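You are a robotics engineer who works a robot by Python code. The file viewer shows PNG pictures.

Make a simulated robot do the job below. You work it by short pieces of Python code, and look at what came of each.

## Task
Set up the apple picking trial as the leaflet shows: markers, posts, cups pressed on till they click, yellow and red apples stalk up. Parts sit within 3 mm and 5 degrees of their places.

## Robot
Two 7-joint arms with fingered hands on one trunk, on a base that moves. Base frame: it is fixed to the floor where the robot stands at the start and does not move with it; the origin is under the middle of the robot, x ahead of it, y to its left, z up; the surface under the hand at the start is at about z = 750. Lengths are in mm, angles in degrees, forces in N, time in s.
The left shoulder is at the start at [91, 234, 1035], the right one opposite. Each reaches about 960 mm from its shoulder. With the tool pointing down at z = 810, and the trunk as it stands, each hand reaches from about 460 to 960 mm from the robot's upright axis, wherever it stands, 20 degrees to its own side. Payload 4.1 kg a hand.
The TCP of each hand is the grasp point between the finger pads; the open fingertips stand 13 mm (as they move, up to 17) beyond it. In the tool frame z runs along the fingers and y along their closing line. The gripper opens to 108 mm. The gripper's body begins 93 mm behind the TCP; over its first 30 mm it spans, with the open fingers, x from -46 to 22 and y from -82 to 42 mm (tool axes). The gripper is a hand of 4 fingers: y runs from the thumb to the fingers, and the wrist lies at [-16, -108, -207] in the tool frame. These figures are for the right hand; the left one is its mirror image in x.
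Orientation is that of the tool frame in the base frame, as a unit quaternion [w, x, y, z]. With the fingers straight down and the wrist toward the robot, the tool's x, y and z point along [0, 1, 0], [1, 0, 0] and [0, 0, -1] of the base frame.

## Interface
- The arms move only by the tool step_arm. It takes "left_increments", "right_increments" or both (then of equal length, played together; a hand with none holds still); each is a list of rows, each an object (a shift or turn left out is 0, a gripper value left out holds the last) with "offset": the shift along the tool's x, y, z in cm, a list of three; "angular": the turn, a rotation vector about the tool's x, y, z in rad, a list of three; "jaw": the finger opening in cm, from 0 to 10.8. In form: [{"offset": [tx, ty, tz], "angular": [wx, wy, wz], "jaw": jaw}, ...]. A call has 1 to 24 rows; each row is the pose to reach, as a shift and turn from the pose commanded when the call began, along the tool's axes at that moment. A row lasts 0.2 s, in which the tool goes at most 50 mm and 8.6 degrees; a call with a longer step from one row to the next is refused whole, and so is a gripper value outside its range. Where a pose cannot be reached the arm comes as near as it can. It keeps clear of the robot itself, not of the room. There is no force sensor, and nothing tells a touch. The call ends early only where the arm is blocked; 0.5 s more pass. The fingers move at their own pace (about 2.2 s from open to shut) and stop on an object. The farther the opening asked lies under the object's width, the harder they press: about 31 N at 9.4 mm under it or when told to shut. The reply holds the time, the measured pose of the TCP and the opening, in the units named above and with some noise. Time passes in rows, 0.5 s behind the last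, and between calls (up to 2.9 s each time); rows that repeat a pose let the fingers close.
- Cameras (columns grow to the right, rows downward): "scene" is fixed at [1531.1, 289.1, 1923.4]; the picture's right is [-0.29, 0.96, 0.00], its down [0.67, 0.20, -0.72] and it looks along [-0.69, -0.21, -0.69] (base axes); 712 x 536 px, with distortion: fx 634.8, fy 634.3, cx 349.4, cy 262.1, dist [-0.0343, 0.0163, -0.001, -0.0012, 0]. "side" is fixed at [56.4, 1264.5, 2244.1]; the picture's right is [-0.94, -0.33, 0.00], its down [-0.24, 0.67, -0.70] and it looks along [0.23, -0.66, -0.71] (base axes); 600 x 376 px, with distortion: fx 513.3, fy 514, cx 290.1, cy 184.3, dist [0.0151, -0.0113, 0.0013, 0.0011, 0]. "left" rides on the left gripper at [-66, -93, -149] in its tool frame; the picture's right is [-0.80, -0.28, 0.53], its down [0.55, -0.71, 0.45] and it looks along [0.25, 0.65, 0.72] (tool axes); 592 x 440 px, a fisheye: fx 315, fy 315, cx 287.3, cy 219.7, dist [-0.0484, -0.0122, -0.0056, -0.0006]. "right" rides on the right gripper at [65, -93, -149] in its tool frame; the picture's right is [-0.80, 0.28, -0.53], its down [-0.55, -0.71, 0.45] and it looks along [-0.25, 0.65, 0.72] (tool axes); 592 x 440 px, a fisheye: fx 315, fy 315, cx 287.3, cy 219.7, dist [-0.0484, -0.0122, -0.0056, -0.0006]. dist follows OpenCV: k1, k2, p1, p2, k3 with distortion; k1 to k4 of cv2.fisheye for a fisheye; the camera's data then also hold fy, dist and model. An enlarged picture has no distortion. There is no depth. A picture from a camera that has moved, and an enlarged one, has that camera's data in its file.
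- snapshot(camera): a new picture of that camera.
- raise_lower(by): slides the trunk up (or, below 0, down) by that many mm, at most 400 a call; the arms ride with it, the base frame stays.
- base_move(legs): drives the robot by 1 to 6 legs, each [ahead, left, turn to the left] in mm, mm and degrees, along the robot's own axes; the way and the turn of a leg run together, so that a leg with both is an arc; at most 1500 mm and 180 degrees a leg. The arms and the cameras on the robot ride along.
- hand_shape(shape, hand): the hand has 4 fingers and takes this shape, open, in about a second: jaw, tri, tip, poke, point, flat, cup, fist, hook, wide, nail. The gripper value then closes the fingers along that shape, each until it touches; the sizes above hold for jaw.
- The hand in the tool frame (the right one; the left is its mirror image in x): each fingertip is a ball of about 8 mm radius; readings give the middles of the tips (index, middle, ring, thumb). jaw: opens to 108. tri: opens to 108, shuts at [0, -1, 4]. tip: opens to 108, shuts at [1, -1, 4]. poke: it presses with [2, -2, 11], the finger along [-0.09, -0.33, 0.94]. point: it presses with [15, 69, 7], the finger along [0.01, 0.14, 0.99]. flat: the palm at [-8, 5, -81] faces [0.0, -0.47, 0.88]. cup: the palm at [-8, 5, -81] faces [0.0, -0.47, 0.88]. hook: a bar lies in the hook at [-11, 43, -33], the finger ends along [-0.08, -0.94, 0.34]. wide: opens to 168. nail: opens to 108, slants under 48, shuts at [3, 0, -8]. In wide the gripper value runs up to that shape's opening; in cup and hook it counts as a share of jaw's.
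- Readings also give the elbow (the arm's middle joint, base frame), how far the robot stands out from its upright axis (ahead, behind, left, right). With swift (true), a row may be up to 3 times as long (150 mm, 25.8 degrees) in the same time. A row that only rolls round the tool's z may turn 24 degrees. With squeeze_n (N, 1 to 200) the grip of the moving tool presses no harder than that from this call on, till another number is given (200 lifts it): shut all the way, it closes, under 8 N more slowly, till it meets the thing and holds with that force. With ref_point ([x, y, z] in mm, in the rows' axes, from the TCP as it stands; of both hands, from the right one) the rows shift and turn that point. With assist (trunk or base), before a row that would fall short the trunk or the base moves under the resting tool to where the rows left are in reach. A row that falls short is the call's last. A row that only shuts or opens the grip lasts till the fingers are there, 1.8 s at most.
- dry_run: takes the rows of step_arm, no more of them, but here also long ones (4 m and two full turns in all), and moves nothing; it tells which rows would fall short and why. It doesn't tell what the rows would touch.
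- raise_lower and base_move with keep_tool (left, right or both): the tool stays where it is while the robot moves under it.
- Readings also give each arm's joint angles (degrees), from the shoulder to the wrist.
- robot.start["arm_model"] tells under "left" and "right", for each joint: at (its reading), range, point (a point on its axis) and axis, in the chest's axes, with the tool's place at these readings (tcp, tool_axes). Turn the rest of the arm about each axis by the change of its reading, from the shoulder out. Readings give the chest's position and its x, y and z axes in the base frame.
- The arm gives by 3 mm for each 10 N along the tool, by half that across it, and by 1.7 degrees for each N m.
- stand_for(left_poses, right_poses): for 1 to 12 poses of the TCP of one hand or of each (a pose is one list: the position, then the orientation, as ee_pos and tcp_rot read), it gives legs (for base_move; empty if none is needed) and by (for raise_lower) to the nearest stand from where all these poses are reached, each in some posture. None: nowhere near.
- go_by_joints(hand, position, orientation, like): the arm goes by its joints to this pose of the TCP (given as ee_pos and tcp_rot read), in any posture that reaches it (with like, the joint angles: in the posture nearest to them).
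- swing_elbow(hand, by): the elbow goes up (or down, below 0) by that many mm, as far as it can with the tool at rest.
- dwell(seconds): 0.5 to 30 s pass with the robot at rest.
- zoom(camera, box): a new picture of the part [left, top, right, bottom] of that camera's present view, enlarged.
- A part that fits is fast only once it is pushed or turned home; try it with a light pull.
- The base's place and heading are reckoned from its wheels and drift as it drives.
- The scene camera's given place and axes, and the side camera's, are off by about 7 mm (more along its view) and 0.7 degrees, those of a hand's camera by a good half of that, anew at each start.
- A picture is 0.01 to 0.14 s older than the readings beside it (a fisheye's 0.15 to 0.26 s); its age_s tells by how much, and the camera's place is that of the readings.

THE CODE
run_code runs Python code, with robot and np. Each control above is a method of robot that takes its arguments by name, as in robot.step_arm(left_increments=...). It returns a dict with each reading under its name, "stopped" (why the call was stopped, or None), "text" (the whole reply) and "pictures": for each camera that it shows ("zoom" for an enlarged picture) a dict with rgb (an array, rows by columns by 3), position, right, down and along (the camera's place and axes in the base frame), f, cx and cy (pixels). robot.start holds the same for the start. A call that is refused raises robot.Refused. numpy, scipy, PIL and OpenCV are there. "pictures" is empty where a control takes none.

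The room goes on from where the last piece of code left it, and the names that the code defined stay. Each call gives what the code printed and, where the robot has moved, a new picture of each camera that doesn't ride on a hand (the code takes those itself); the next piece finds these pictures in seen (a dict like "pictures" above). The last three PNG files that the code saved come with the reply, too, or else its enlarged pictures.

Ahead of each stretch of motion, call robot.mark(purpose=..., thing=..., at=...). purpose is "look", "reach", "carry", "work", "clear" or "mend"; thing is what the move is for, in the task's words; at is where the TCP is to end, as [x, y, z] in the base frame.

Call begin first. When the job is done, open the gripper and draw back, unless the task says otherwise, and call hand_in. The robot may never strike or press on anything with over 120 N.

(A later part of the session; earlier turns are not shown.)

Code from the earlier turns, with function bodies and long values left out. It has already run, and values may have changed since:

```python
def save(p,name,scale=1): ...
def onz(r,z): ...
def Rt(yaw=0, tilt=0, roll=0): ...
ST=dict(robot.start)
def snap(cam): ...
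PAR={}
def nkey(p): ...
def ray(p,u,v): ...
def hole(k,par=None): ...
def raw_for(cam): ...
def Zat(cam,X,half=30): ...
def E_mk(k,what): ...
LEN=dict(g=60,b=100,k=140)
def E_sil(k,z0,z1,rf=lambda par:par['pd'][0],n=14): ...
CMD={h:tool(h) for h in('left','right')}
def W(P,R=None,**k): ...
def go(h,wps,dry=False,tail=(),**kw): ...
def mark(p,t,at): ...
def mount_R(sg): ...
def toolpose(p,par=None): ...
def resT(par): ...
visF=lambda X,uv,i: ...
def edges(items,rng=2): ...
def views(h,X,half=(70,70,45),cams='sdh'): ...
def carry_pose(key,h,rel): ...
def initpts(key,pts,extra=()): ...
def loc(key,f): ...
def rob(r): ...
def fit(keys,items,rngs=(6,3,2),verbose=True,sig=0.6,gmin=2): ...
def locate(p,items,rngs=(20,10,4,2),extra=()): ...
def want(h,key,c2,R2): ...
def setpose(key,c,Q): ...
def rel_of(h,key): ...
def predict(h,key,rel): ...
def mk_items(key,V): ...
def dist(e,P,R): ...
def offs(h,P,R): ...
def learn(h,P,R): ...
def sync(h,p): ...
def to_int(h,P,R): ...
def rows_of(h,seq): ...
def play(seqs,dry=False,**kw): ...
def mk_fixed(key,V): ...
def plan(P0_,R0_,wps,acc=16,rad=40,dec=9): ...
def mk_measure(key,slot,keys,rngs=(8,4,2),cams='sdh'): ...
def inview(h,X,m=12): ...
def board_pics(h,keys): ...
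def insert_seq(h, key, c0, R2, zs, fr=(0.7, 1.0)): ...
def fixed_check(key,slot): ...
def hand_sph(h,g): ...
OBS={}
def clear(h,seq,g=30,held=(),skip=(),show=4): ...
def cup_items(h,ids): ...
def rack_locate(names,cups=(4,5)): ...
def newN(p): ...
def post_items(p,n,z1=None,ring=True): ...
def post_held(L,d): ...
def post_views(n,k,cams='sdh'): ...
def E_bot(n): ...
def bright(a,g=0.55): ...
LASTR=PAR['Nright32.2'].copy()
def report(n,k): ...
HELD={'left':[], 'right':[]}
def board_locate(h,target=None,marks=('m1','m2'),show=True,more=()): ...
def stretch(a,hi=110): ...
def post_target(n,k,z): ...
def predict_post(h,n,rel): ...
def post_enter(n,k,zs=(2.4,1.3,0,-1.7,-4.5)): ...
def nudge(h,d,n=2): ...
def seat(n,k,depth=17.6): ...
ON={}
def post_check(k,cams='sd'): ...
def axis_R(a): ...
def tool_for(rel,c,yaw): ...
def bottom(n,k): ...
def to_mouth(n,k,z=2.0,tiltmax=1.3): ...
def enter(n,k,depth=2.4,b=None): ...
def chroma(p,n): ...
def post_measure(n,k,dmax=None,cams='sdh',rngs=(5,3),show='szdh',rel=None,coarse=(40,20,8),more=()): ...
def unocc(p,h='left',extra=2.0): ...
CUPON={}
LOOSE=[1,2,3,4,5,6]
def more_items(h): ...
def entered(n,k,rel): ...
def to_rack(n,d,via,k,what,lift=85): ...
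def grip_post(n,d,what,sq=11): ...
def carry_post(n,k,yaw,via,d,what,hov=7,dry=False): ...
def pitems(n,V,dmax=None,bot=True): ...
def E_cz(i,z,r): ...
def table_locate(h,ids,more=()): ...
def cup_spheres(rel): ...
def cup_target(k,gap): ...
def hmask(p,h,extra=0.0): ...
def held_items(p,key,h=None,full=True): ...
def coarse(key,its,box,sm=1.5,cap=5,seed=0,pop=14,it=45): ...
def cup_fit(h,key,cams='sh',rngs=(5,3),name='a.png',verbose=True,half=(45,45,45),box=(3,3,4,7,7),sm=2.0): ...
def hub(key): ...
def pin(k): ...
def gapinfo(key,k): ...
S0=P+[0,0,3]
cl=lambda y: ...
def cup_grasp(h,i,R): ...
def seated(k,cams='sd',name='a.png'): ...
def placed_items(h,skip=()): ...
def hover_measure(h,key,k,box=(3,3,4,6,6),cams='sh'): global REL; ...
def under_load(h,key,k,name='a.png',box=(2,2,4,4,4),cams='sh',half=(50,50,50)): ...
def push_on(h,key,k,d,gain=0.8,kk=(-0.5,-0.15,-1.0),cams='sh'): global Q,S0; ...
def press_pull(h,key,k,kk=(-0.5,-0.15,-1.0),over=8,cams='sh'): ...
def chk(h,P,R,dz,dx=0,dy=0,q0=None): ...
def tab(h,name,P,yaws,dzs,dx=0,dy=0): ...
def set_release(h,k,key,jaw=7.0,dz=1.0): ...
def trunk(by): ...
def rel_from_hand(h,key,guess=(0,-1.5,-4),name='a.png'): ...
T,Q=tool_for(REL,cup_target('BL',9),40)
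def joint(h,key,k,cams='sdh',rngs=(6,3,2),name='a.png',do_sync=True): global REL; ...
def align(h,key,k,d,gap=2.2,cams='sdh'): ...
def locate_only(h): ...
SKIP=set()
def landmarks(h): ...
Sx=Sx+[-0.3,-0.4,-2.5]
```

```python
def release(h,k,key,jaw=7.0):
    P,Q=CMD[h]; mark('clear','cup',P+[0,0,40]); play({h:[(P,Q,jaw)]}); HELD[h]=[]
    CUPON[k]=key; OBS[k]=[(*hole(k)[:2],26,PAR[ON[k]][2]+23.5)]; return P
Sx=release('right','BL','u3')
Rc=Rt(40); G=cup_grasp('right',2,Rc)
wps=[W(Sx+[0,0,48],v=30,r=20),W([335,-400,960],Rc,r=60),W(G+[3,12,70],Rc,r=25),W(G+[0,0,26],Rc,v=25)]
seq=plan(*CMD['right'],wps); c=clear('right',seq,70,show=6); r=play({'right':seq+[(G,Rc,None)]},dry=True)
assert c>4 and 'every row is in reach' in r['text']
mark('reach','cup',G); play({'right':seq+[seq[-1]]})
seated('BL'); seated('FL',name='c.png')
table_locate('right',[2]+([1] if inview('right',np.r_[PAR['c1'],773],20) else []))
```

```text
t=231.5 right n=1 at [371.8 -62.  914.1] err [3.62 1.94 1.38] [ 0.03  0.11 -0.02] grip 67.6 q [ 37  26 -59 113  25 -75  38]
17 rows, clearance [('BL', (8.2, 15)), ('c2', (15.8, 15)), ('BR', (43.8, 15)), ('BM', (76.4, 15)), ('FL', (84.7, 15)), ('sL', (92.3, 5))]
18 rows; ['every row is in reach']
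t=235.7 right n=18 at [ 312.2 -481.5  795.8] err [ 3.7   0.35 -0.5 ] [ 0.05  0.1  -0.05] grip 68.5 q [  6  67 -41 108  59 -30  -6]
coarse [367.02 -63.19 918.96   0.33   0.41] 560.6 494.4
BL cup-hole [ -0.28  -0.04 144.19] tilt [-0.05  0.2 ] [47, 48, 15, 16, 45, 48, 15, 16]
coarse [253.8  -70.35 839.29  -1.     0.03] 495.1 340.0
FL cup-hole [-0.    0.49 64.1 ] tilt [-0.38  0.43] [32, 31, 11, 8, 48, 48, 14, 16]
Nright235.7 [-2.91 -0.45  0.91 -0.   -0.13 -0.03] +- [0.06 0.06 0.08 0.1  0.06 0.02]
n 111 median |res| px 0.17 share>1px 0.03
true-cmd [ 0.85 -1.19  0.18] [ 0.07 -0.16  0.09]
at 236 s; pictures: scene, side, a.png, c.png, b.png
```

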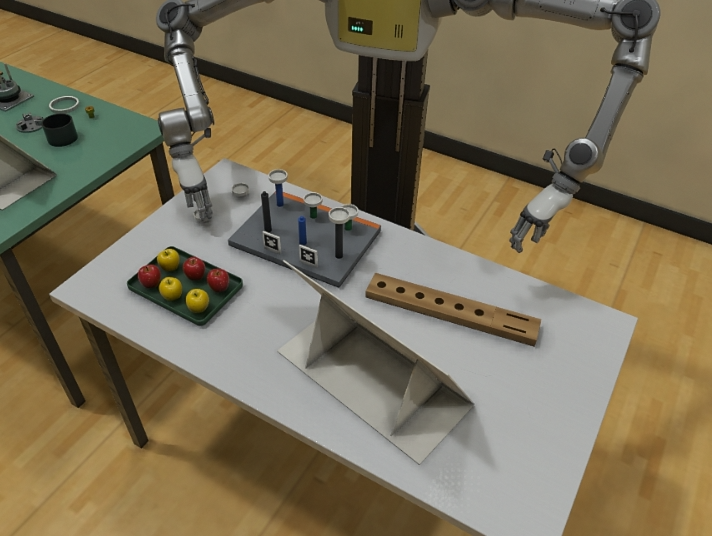

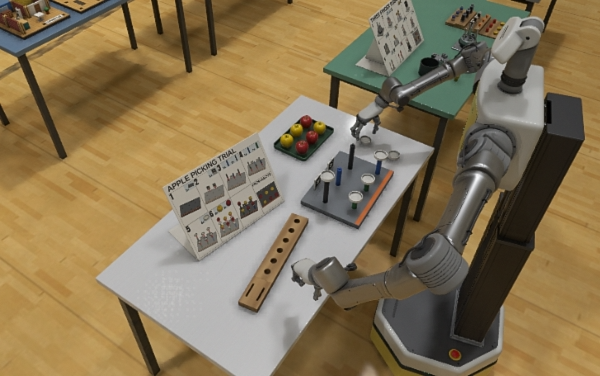

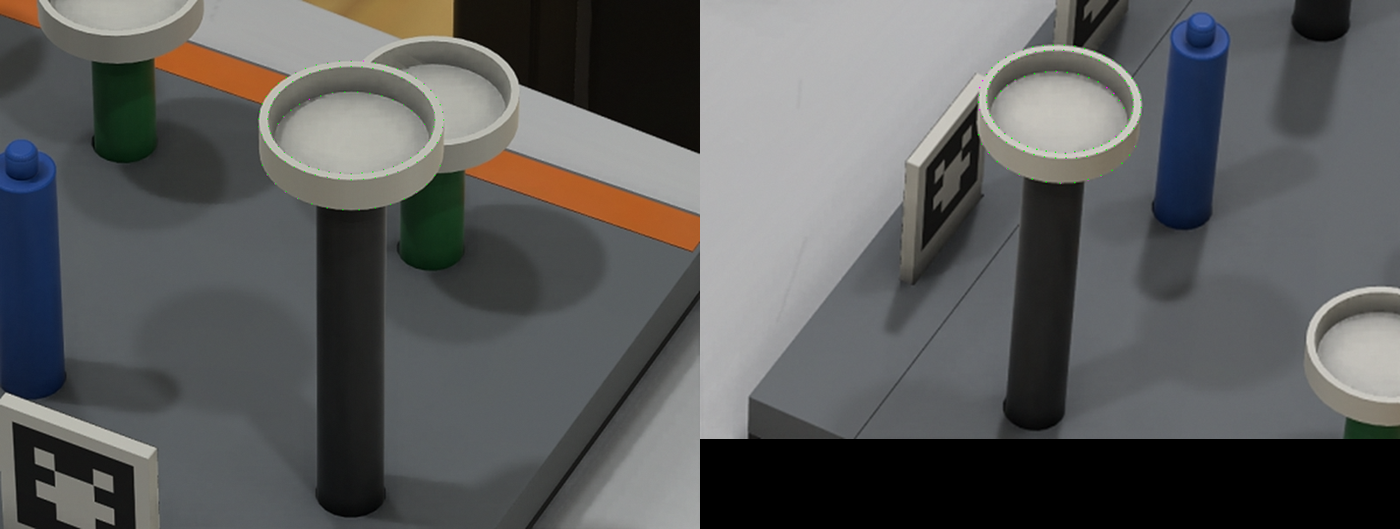

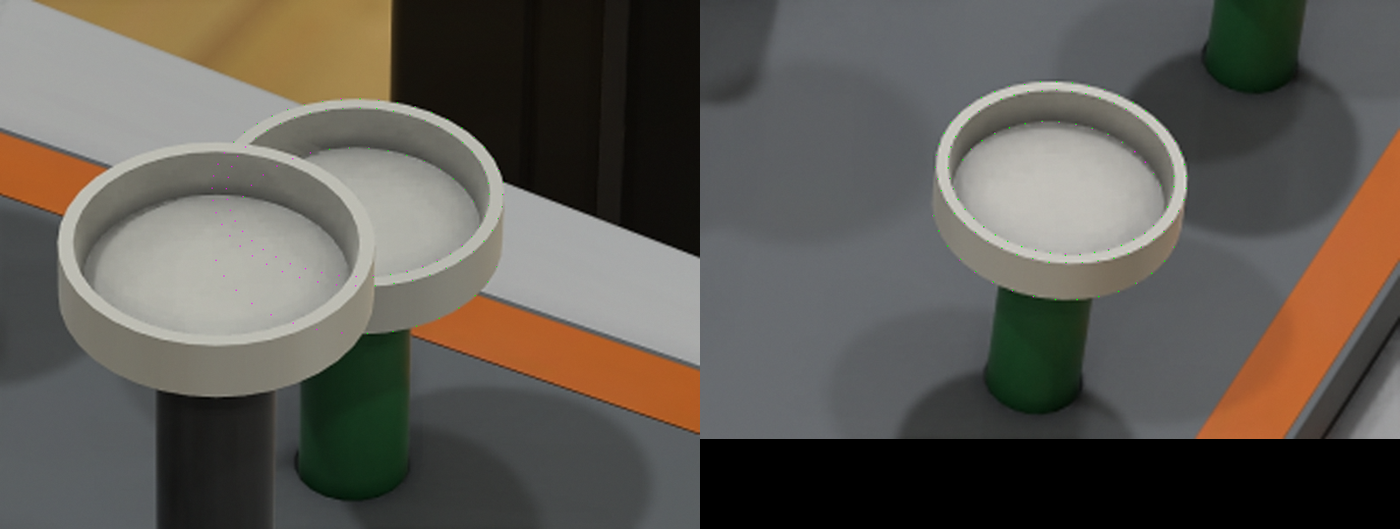

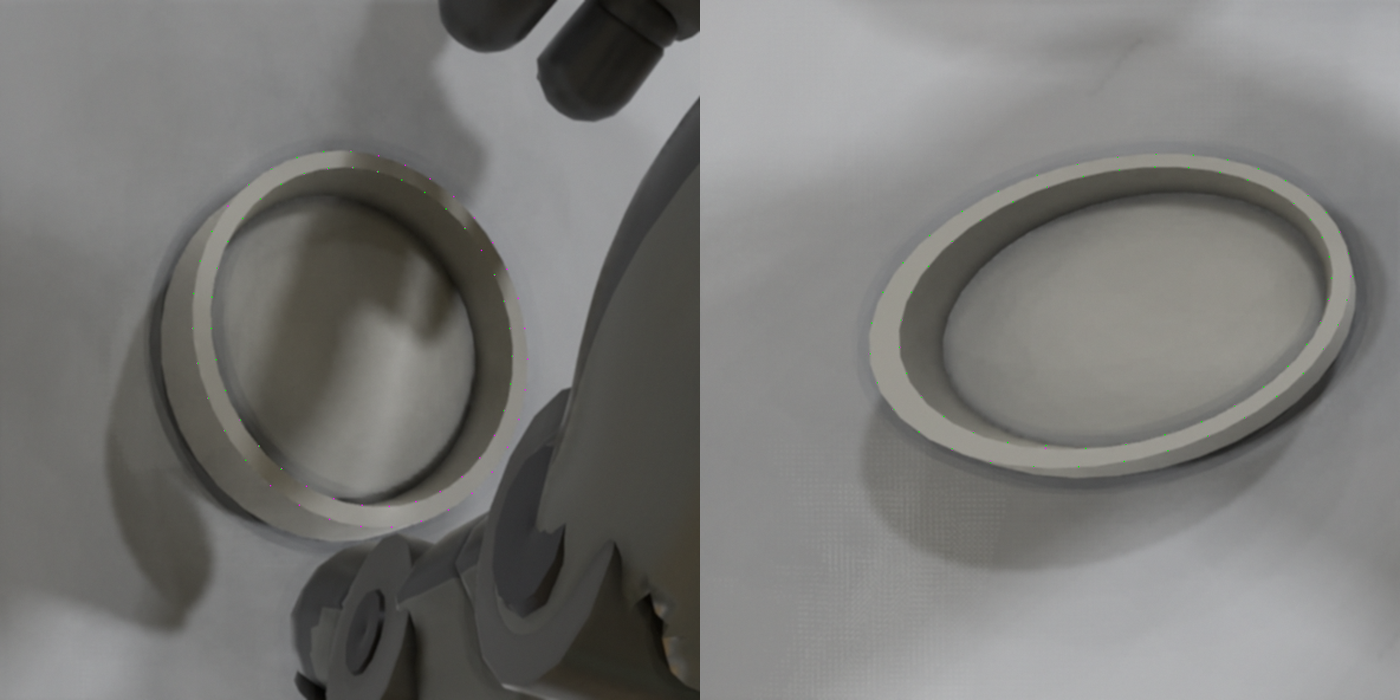

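```python
G=cup_grasp('right',2,Rc)+[0,0,0.5]; mark('reach','cup',G)
go('right',[W(G+[0,0,10],Rc,v=18,r=6),W(G,Rc,v=18)],tail=[0],squeeze_n=20); print(ST['right_fingertips'])
OBS.pop('c2'); LOOSE.remove(2)
p=raw_for('right'); newN(p); PAR[nkey(p)]=LASTR.copy()
REL=rel_from_hand('right','u2',guess=(0,-1.5,-3),name='b.png')
assert ST['right_grip_width']>36
REL=(REL[0]+[0,0.5,0.7],Rc.T)
T,Q=tool_for(REL,cup_target('BM',7),40); P0_,Q0=CMD['right']; print(T)
wps=[W(P0_+[0,0,60],v=30),W([338,-385,968],r=50),W(T+[-2,-35,70],Q,r=30),W(T+[0,0,16],Q,r=12,v=25),W(T,Q,v=12)]
seq=plan(*CMD['right'],wps); c=clear('right',seq,46,cup_spheres(REL),show=6); r=play({'right':seq},dry=True)
```

```text
t=238.3 right n=5 at [ 310.1 -480.6  769.1] err [ 1.6   1.25 -1.7 ] [-0.01  0.26 -0.05] grip 45.7 q [  6  64 -43 104  58 -29  -8]
[[10.3, 27.8, 4.1], [-8.5, 28.8, 3.9], [-27.0, -6.7, -61.7], [-3.0, -30.6, 2.8]]
coarse [ 309.63 -484.32  771.96    0.31   -1.68] 149.2 87.1
u2 [ 308.5  -484.68  773.51    0.5    -0.43] +- [0.26 0.08 0.39 0.21 0.2 ]
n 70 median |res| px 0.16 share>1px 0.04
[27, 27, 6, 10]
right [-2.19 -0.72 -1.4 ] [-0.   -0.01 -1.  ]
[ 344.53 -168.77  894.38]
16 rows, clearance [('BM', (6.0, 34)), ('BL', (31.0, 2)), ('BR', (38.0, 34)), ('sL', (62.1, 5)), ('sR', (69.8, 29)), ('FM', (71.9, 15))]
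16 rows; ['every row is in reach']
at 238 s; pictures: scene, side, b.png
```

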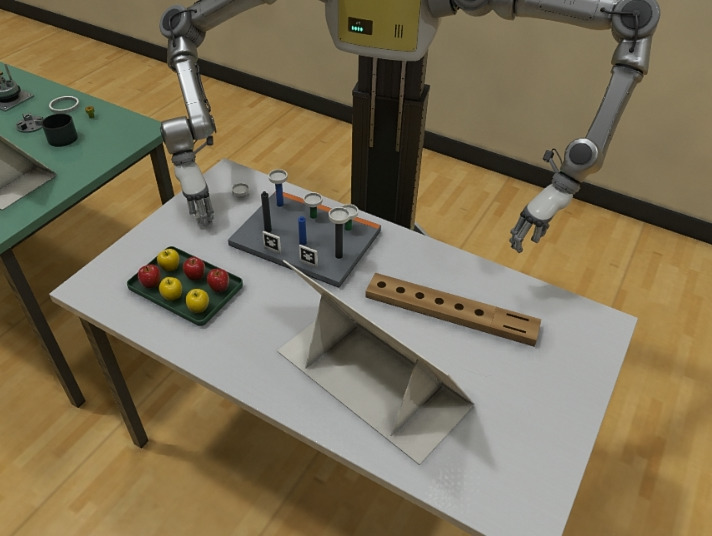

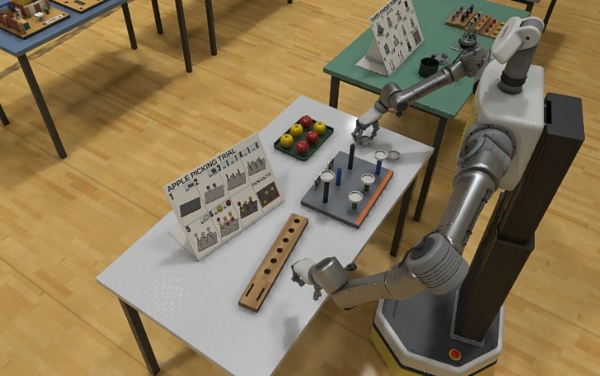

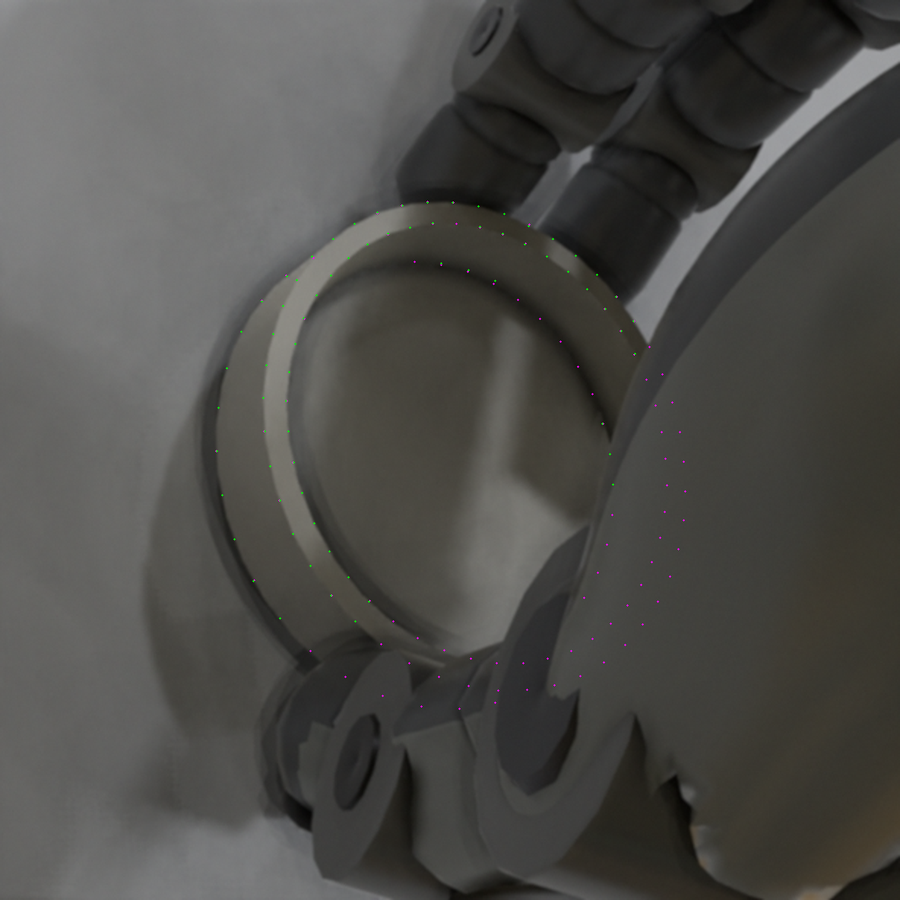

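```python
def hover_measure(h,key,k,box=(3,3,4,6,6),cams='sdh'):
    global REL
    HELD[h]=cup_spheres(REL); Pt,R_=locate_only(h); setpose(key,Pt+R_@REL[0],R_@REL[1]); print('pred',PAR[key]); sv=CMD[h]; CMD[h]=(Pt,R_)
    cup_fit(h,key,cams=cams,box=box,verbose=False); CMD[h]=sv
    return joint(h,key,k,cams)
mark('carry','cup',T)
play({'right':seq+[seq[-1]]}); print(ST['right_fingertips'])
d=hover_measure('right','u2','BM')
```

```text
t=242.2 right n=17 at [ 347.1 -166.   895.1] err [2.57 2.77 0.72] [-0.06  0.15 -0.05] grip 41.8 q [ 27  38 -54 122  26 -68  32]
[[10.1, 26.7, 4.0], [-10.2, 29.2, 4.3], [-27.2, -4.8, -71.4], [-3.0, -30.6, 2.8]]
Nright242.2 [-1.45 -1.13 -0.01  0.06 -0.24  0.04] +- [0.02 0.02 0.02 0.01 0.02 0.01]
n 407 median |res| px 0.34 share>1px 0.09
true-cmd [0.11 0.73 1.53] [ 0.13 -0.2   0.06]
pred [ 345.88 -169.85  896.61    0.13   -0.2 ]
coarse [ 345.68 -169.38  897.62   -0.19   -0.13] 422.6 360.2
[11, 12, 2, 7, 33, 42, 5, 11, 23, 25, 5, 9]
u2 [ 345.8  -169.26  897.62   -1.06   -0.58] +- [0.02 0.03 0.03 0.08 0.07]
Nright242.2 [-1.46 -1.07  0.02  0.01 -0.25  0.03] +- [0.02 0.02 0.02 0.01 0.02 0.01]
n 596 median |res| px 0.3 share>1px 0.15
[(48, -0.5), (46, -0.5), (16, -0.2), (16, -0.8), (18, -0.2), (48, -0.1), (48, -0.2), (9, 0.3), (48, -0.1), (48, -0.3), (16, -0.5), (16, 0.2), (10, 0.7), (10, -0.1), (28, -0.4), (11, 0.5), (10, 0.4), (2, -0.5), (5, 0.8), (33, 0.1), (38, -0.0), (4, 0.1), (11, 0.0), (21, 0.9), (22, 0.9), (4, 0.5), (10, 1.3)]
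true-cmd [0.09 0.8  1.57] [ 0.08 -0.21  0.06]
rel [-1.74  0.08 -1.67] [ 0.02  0.01 -1.  ]
hub-pin [0.23 0.9  9.54] tilt [-1.06 -0.58] post [ 345.77 -170.59  856.98   -0.02    0.24]
at 242 s; pictures: scene, side, a.png
```

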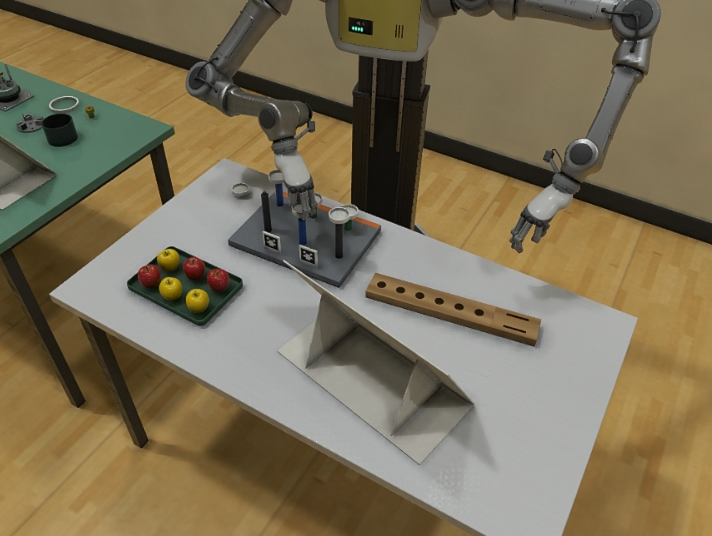

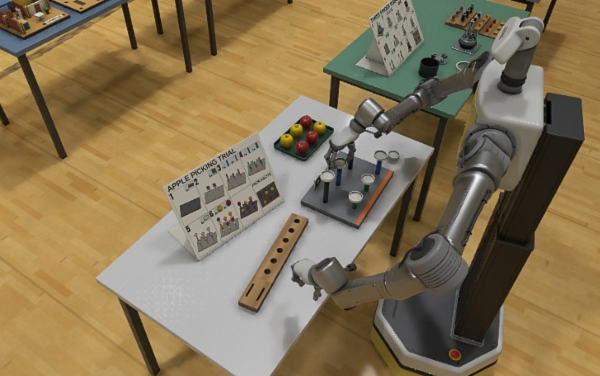

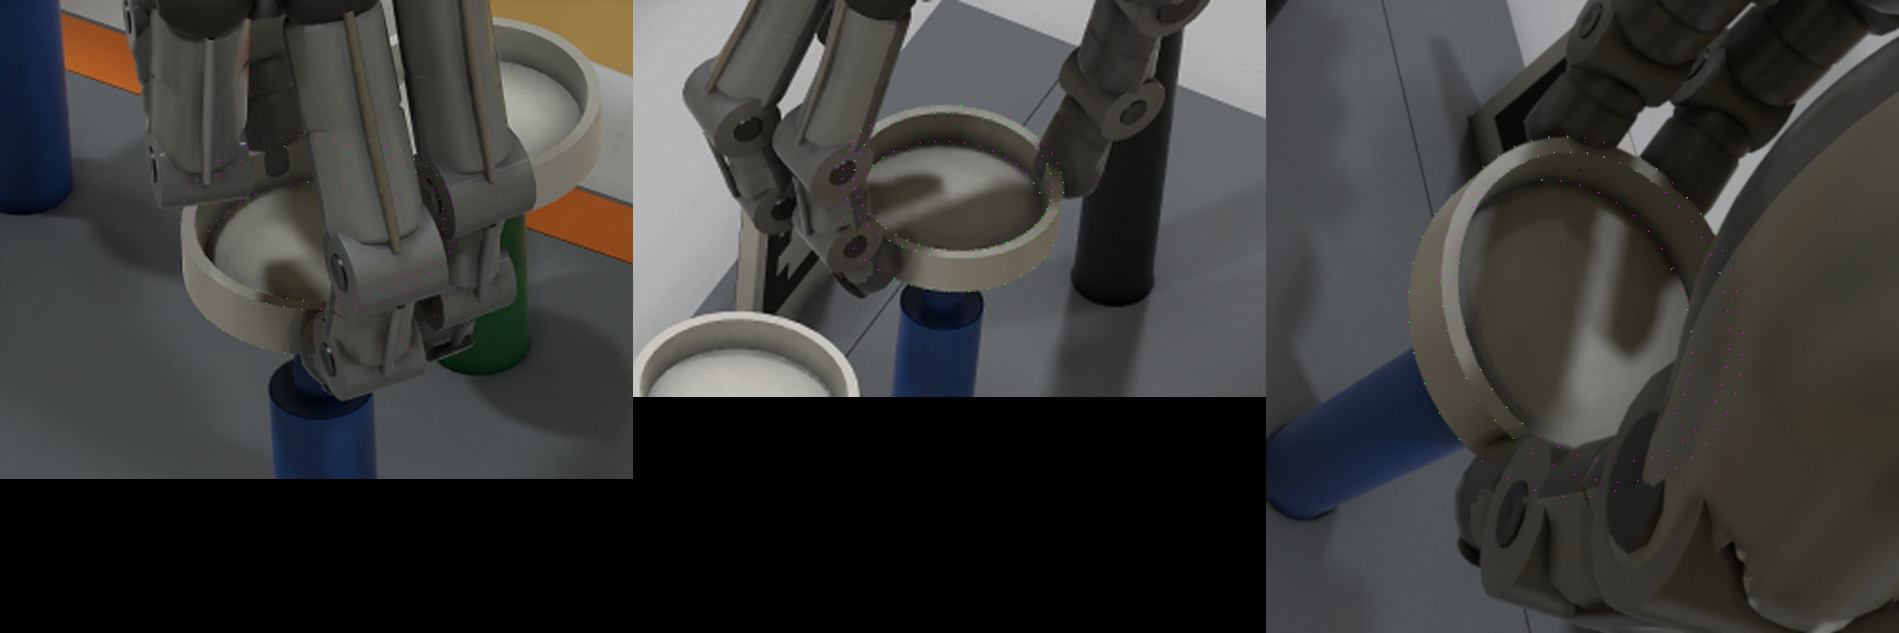

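```python
def under_load(h,key,k,name='a.png',box=(3,3,4,4,4),cams='sdh',half=(50,50,50)):
    SKIP.add(k); Pt,R_=locate_only(h); SKIP.clear(); setpose(key,Pt+R_@REL[0],R_@REL[1]); cup_fit(h,key,box=box,name=name,cams=cams,half=half,verbose=False); d=gapinfo(key,k); print('rel',R_.T@(PAR[key][:3]-Pt)); return d
def push_on(h,key,k,d,gain=0.85,kk=(-0.3,-0.2,-1.0),cams='sdh'):
    global S0,Q
    P,Q=CMD[h]; lat=np.r_[-gain*d[:2],0]; S0=P+lat-[0,0,d[2]+8.9]; kk=np.array(kk)
    mark('work','cup',S0)
    zs=[]
    if d[2]>7: zs+=[(0.5,d[2]*0.25),(1,d[2]*0.62)]
    elif d[2]>3: zs.append((0.75,d[2]*0.4))
    zs+=[(1,d[2]-0.3),(1,d[2]+2.3),(1,d[2]+5.5)]
    rows=[P+lat*f-[0,0,z] for f,z in zs]+[S0,S0+kk*2,S0+kk*2]
    play({h:[(x,Q,None) for x in rows]})
    return under_load(h,key,k,cams=cams)
d=push_on('right','u2','BM',d)
if d[2]<-3.5: d=press_pull('right','u2','BM',kk=(-0.3,-0.2,-1.0),over=8.5,cams='sdh')
```

```text
t=244.3 right n=8 at [ 346.2 -166.2  879. ] err [2.37 2.94 3.49] [ 0.08  0.01 -0.12] grip 42.0 q [ 26  38 -54 120  24 -66  31]
Nright244.3 [-1.43  0.32  1.27  0.17 -0.28 -0.06] +- [0.02 0.02 0.03 0.02 0.01 0.01]
n 358 median |res| px 0.37 share>1px 0.13
true-cmd [0.58 1.23 4.65] [ 0.19 -0.21  0.02]
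coarse [ 345.53 -169.88  882.6    -1.     -0.92] 416.0 354.2
[10, 8, 3, 7, 35, 44, 4, 11, 25, 26, 4, 9]
hub-pin [ 0.26  0.26 -5.31] tilt [-1.53 -1.13] post [ 345.77 -170.59  856.98   -0.02    0.24]
rel [-2.15 -0.21 -2.61]
t=246.2 right n=7 at [ 347.4 -166.8  883.2] err [ 2.97  1.94 -1.31] [-0.18  0.26 -0.12] grip 41.1 q [ 26  38 -54 120  25 -67  32]
[[10.1, 26.7, 4.0], [-8.6, 28.7, 3.6], [-27.2, -4.8, -71.4], [-3.0, -30.6, 2.8]]
Nright246.2 [-2.2   0.34  1.87 -0.03 -0.19 -0.02] +- [0.03 0.02 0.04 0.02 0.02 0.01]
n 358 median |res| px 0.37 share>1px 0.04
true-cmd [ 0.56  1.13 -0.49] [-0.09  0.1  -0.01]
coarse [ 346.17 -169.08  885.56   -0.45    0.72] 418.2 394.6
[11, 14, 4, 7, 33, 41, 6, 11, 25, 24, 6, 10]
hub-pin [ 0.36  1.13 -2.46] tilt [-0.46  0.28] post [ 345.77 -170.59  856.98   -0.02    0.24]
rel [-2.11 -0.08 -1.61]
at 246 s; pictures: scene, side, a.png, b.png
```

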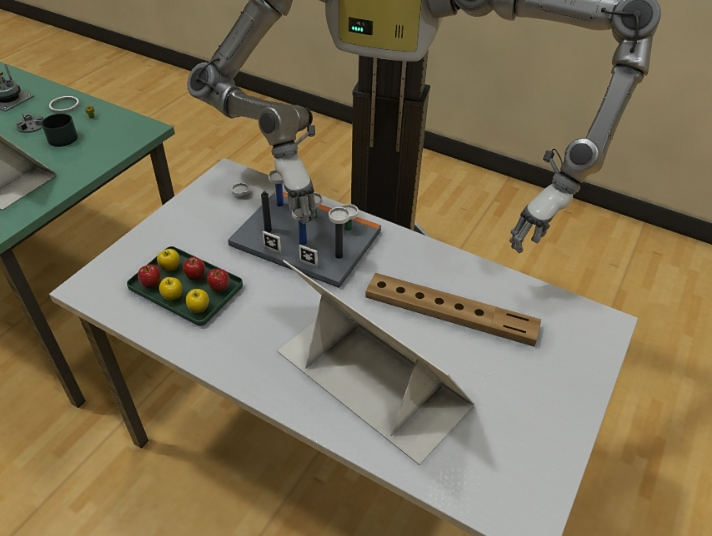

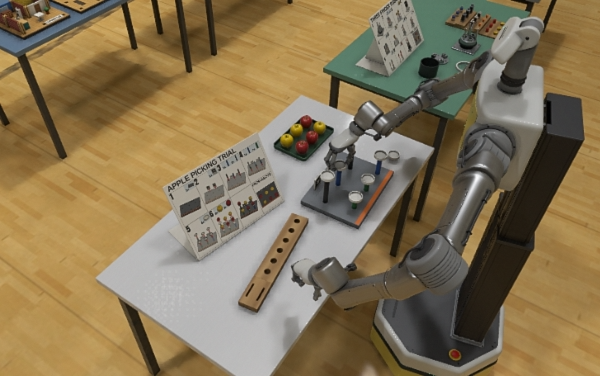

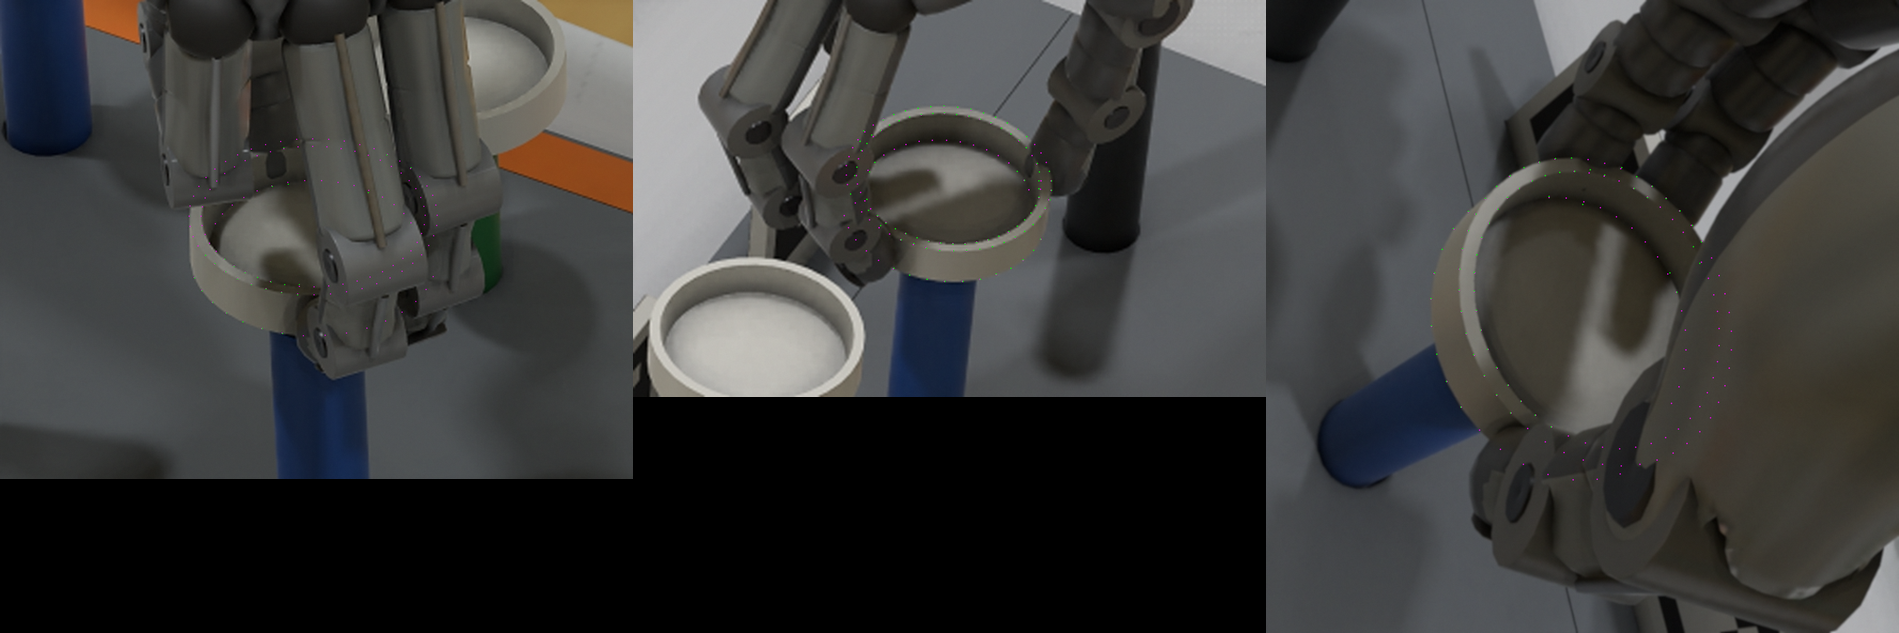

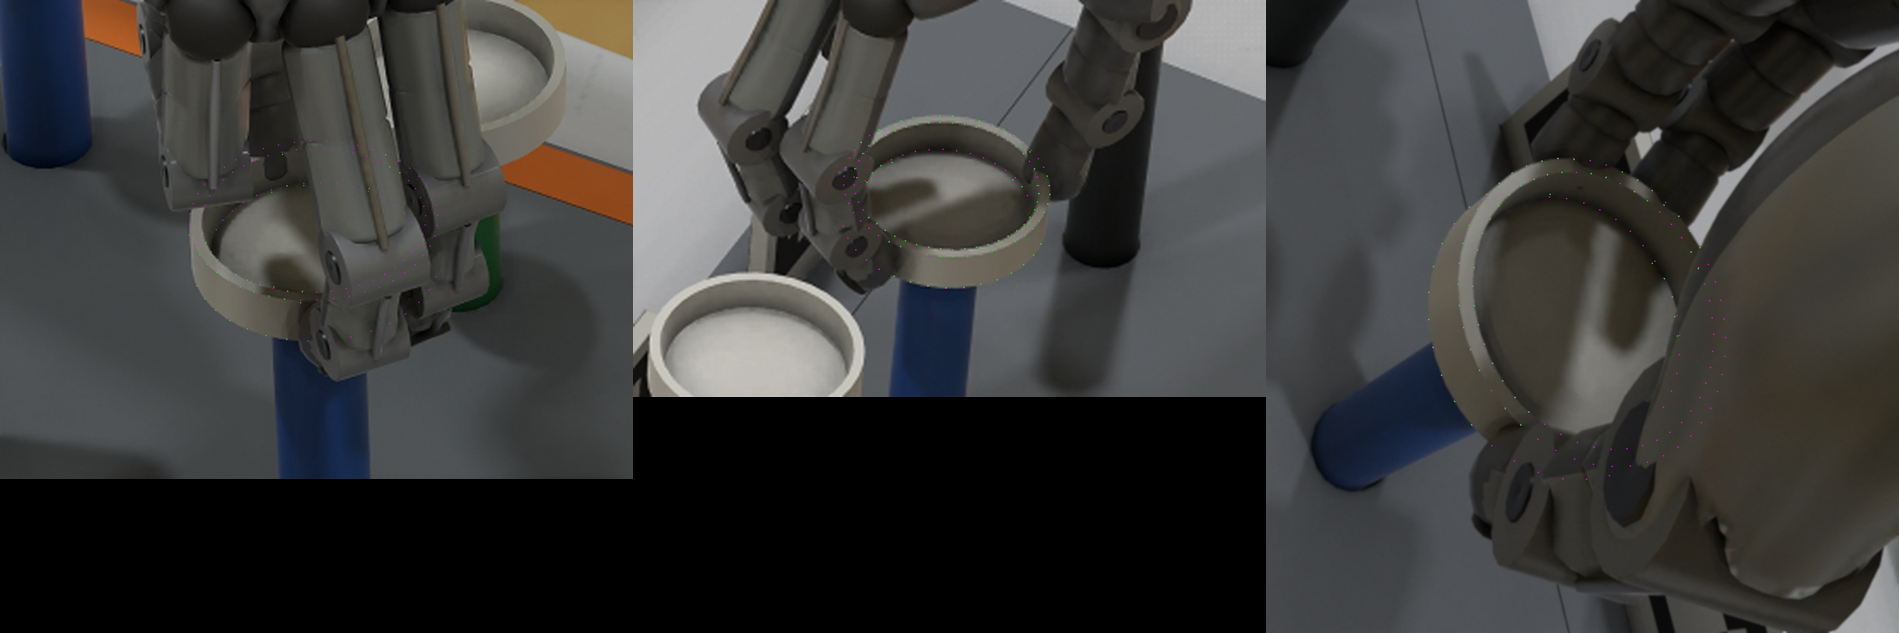

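```python
def set_down(h,key,k,d):
    P,Q=CMD[h]; Sx=P-[0.7*d[0],0.7*d[1],d[2]+8.9+1.0]; mark('work','cup',Sx)
    play({h:[(P+(Sx-P)*.55,Q,None),(Sx,Q,None),(Sx,Q,None)]})
    H=LEN[ON[k][0]]+4.15; PAR[key]=np.r_[hole(k)[:2],hole(k)[2]+H+.5,0,0]; cup_fit(h,key,cams='sd',box=(3,3,3,3,3),name='c.png',verbose=False); e=PAR[key][:3]-hole(k)-[0,0,H]; print('off home',e); return e
e=set_down('right','u2','BM',d)
assert abs(e[2])<0.6
Sx=release('right','BM','u2')
Rc=Rt(55); G=cup_grasp('right',1,Rc)+[0,0,0.3]
wps=[W(Sx+[0,0,45],v=30,r=20),W([322,-225,965],r=40),W([215,-415,945],Rc,r=60),W(G+[2,-3,70],Rc,r=25),W(G+[0,0,26],Rc,v=25)]
seq=plan(*CMD['right'],wps); c=clear('right',seq,70,show=6); r=play({'right':seq+[(G,Rc,None)]},dry=True)
```

```text
t=247.4 right n=3 at [ 348.8 -167.9  876.2] err [ 4.62  1.63 -0.86] [-0.08  0.21 -0.12] grip 41.1 q [ 26  38 -54 119  24 -66  31]
coarse [ 345.94 -170.6   879.08    0.12    0.73] 280.1 244.0
[13, 12, 2, 7, 32, 44, 5, 11]
off home [ 0.01  0.18 -0.09]
t=249.0 right n=1 at [ 348.7 -167.9  876. ] err [ 4.52  1.63 -1.06] [-0.03  0.31 -0.12] grip 71.9 q [ 26  38 -54 119  24 -66  31]
16 rows, clearance [('BM', (8.1, 5)), ('c1', (16.0, 15)), ('BL', (26.8, 2)), ('BR', (39.6, 5)), ('sL', (45.2, 5)), ('FR', (52.6, 1))]
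17 rows; ['every row is in reach']
at 249 s; pictures: scene, side, c.png
```

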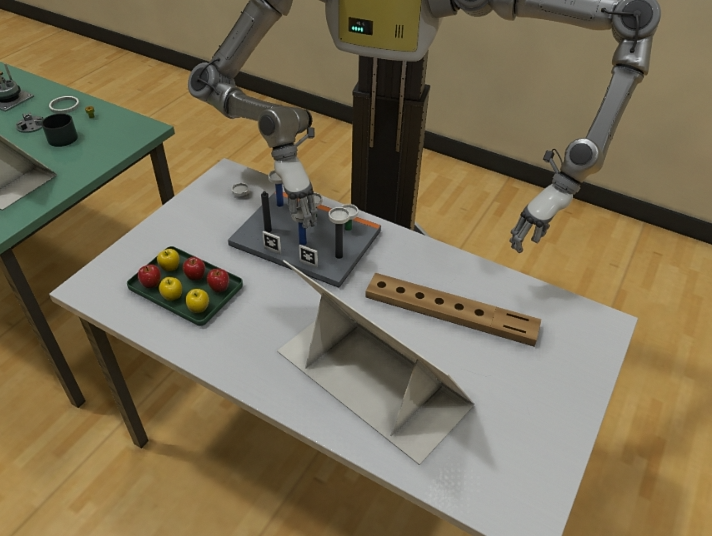

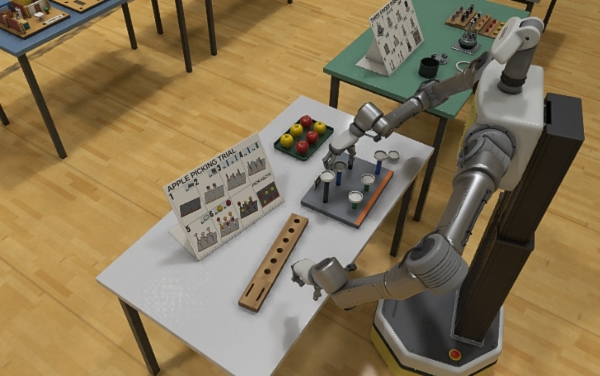

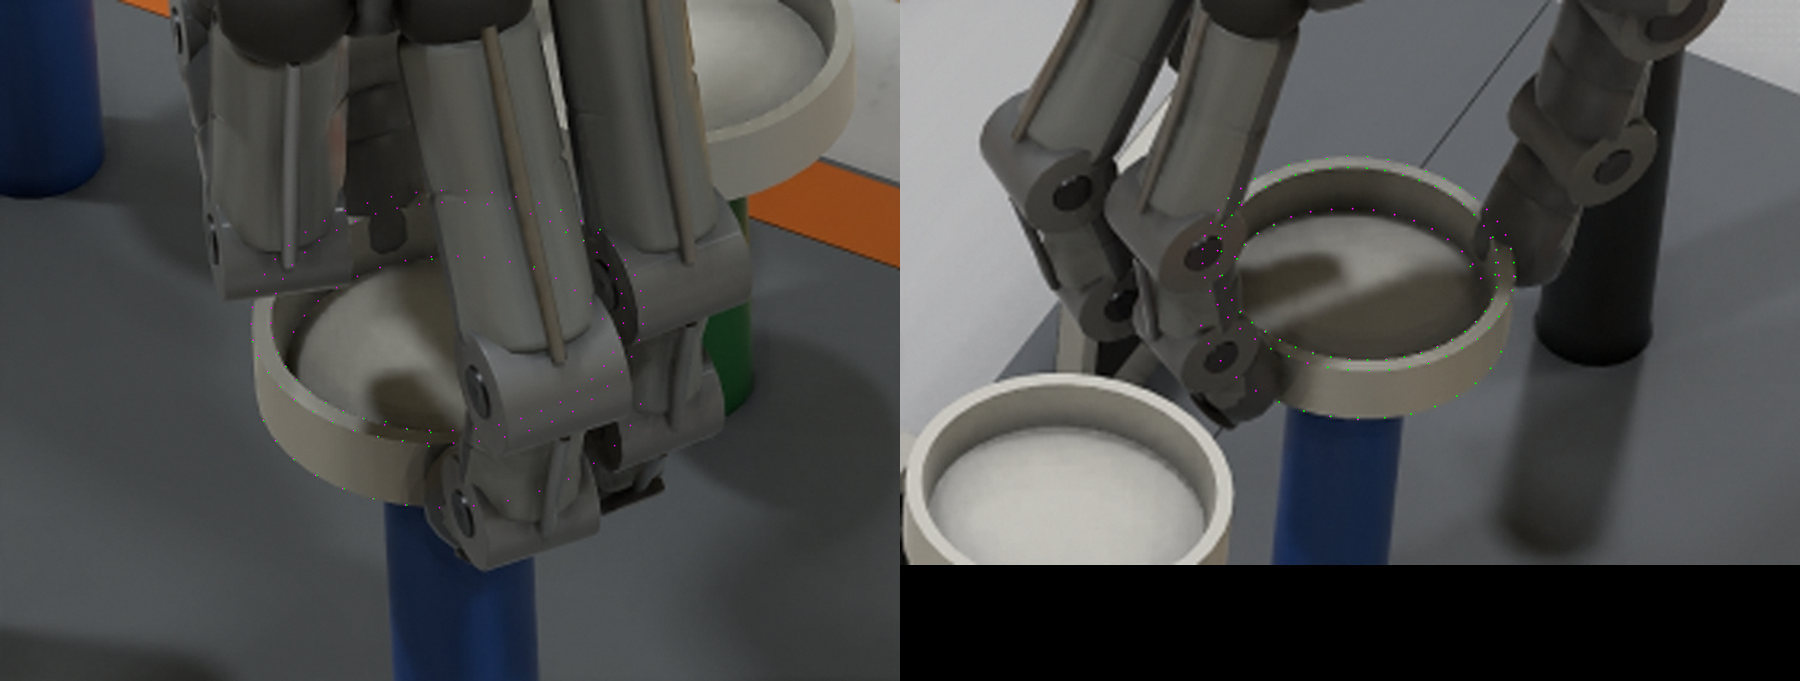

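```python
p=snap('scene'); cs=[onz(ray(p,*uv),775)[:2] for uv in((229,241),(269,191),(381,227),(346,279))]; print(np.round(cs))
OBS['board']=[(*(cs[0]+(cs[1]-cs[0])*t+[1,5]),5,776) for t in np.linspace(0,1,40)]
c=clear('right',seq+[(G,Rc,None)],70,show=6)
assert c>4
mark('reach','cup',G); play({'right':seq+[seq[-1]]})
seated('BM')
table_locate('right',[1],more=placed_items('right',skip=('BR',)))
```

```text
[[ 398. -363.]
 [ 162. -339.]
 [ 223.   15.]
 [ 444.  -21.]]
17 rows, clearance [('c1', (6.5, 15)), ('BM', (8.1, 5)), ('board', (24.8, 1)), ('BL', (26.8, 2)), ('BR', (39.6, 5)), ('sL', (45.2, 5))]
t=252.5 right n=17 at [ 173.4 -424.5  795.4] err [ 2.75  1.43 -1.2 ] [ 0.11 -0.03 -0.17] grip 72.0 q [ -8  73 -45 124  47 -25  -8]
coarse [ 345.79 -170.84  879.09   -0.44   -0.57] 564.3 519.2
BM cup-hole [ -0.47  -0.08 104.05] tilt [-0.2   0.11] [48, 48, 14, 16, 47, 48, 15, 16]
Nright252.5 [-2.92  0.08  2.57  0.05 -0.23  0.06] +- [0.03 0.04 0.03 0.01 0.01 0.01]
n 350 median |res| px 0.29 share>1px 0.06
true-cmd [-1.94  0.82  1.75] [ 0.26 -0.09  0.02]
at 253 s; pictures: scene, side, a.png, b.png
```

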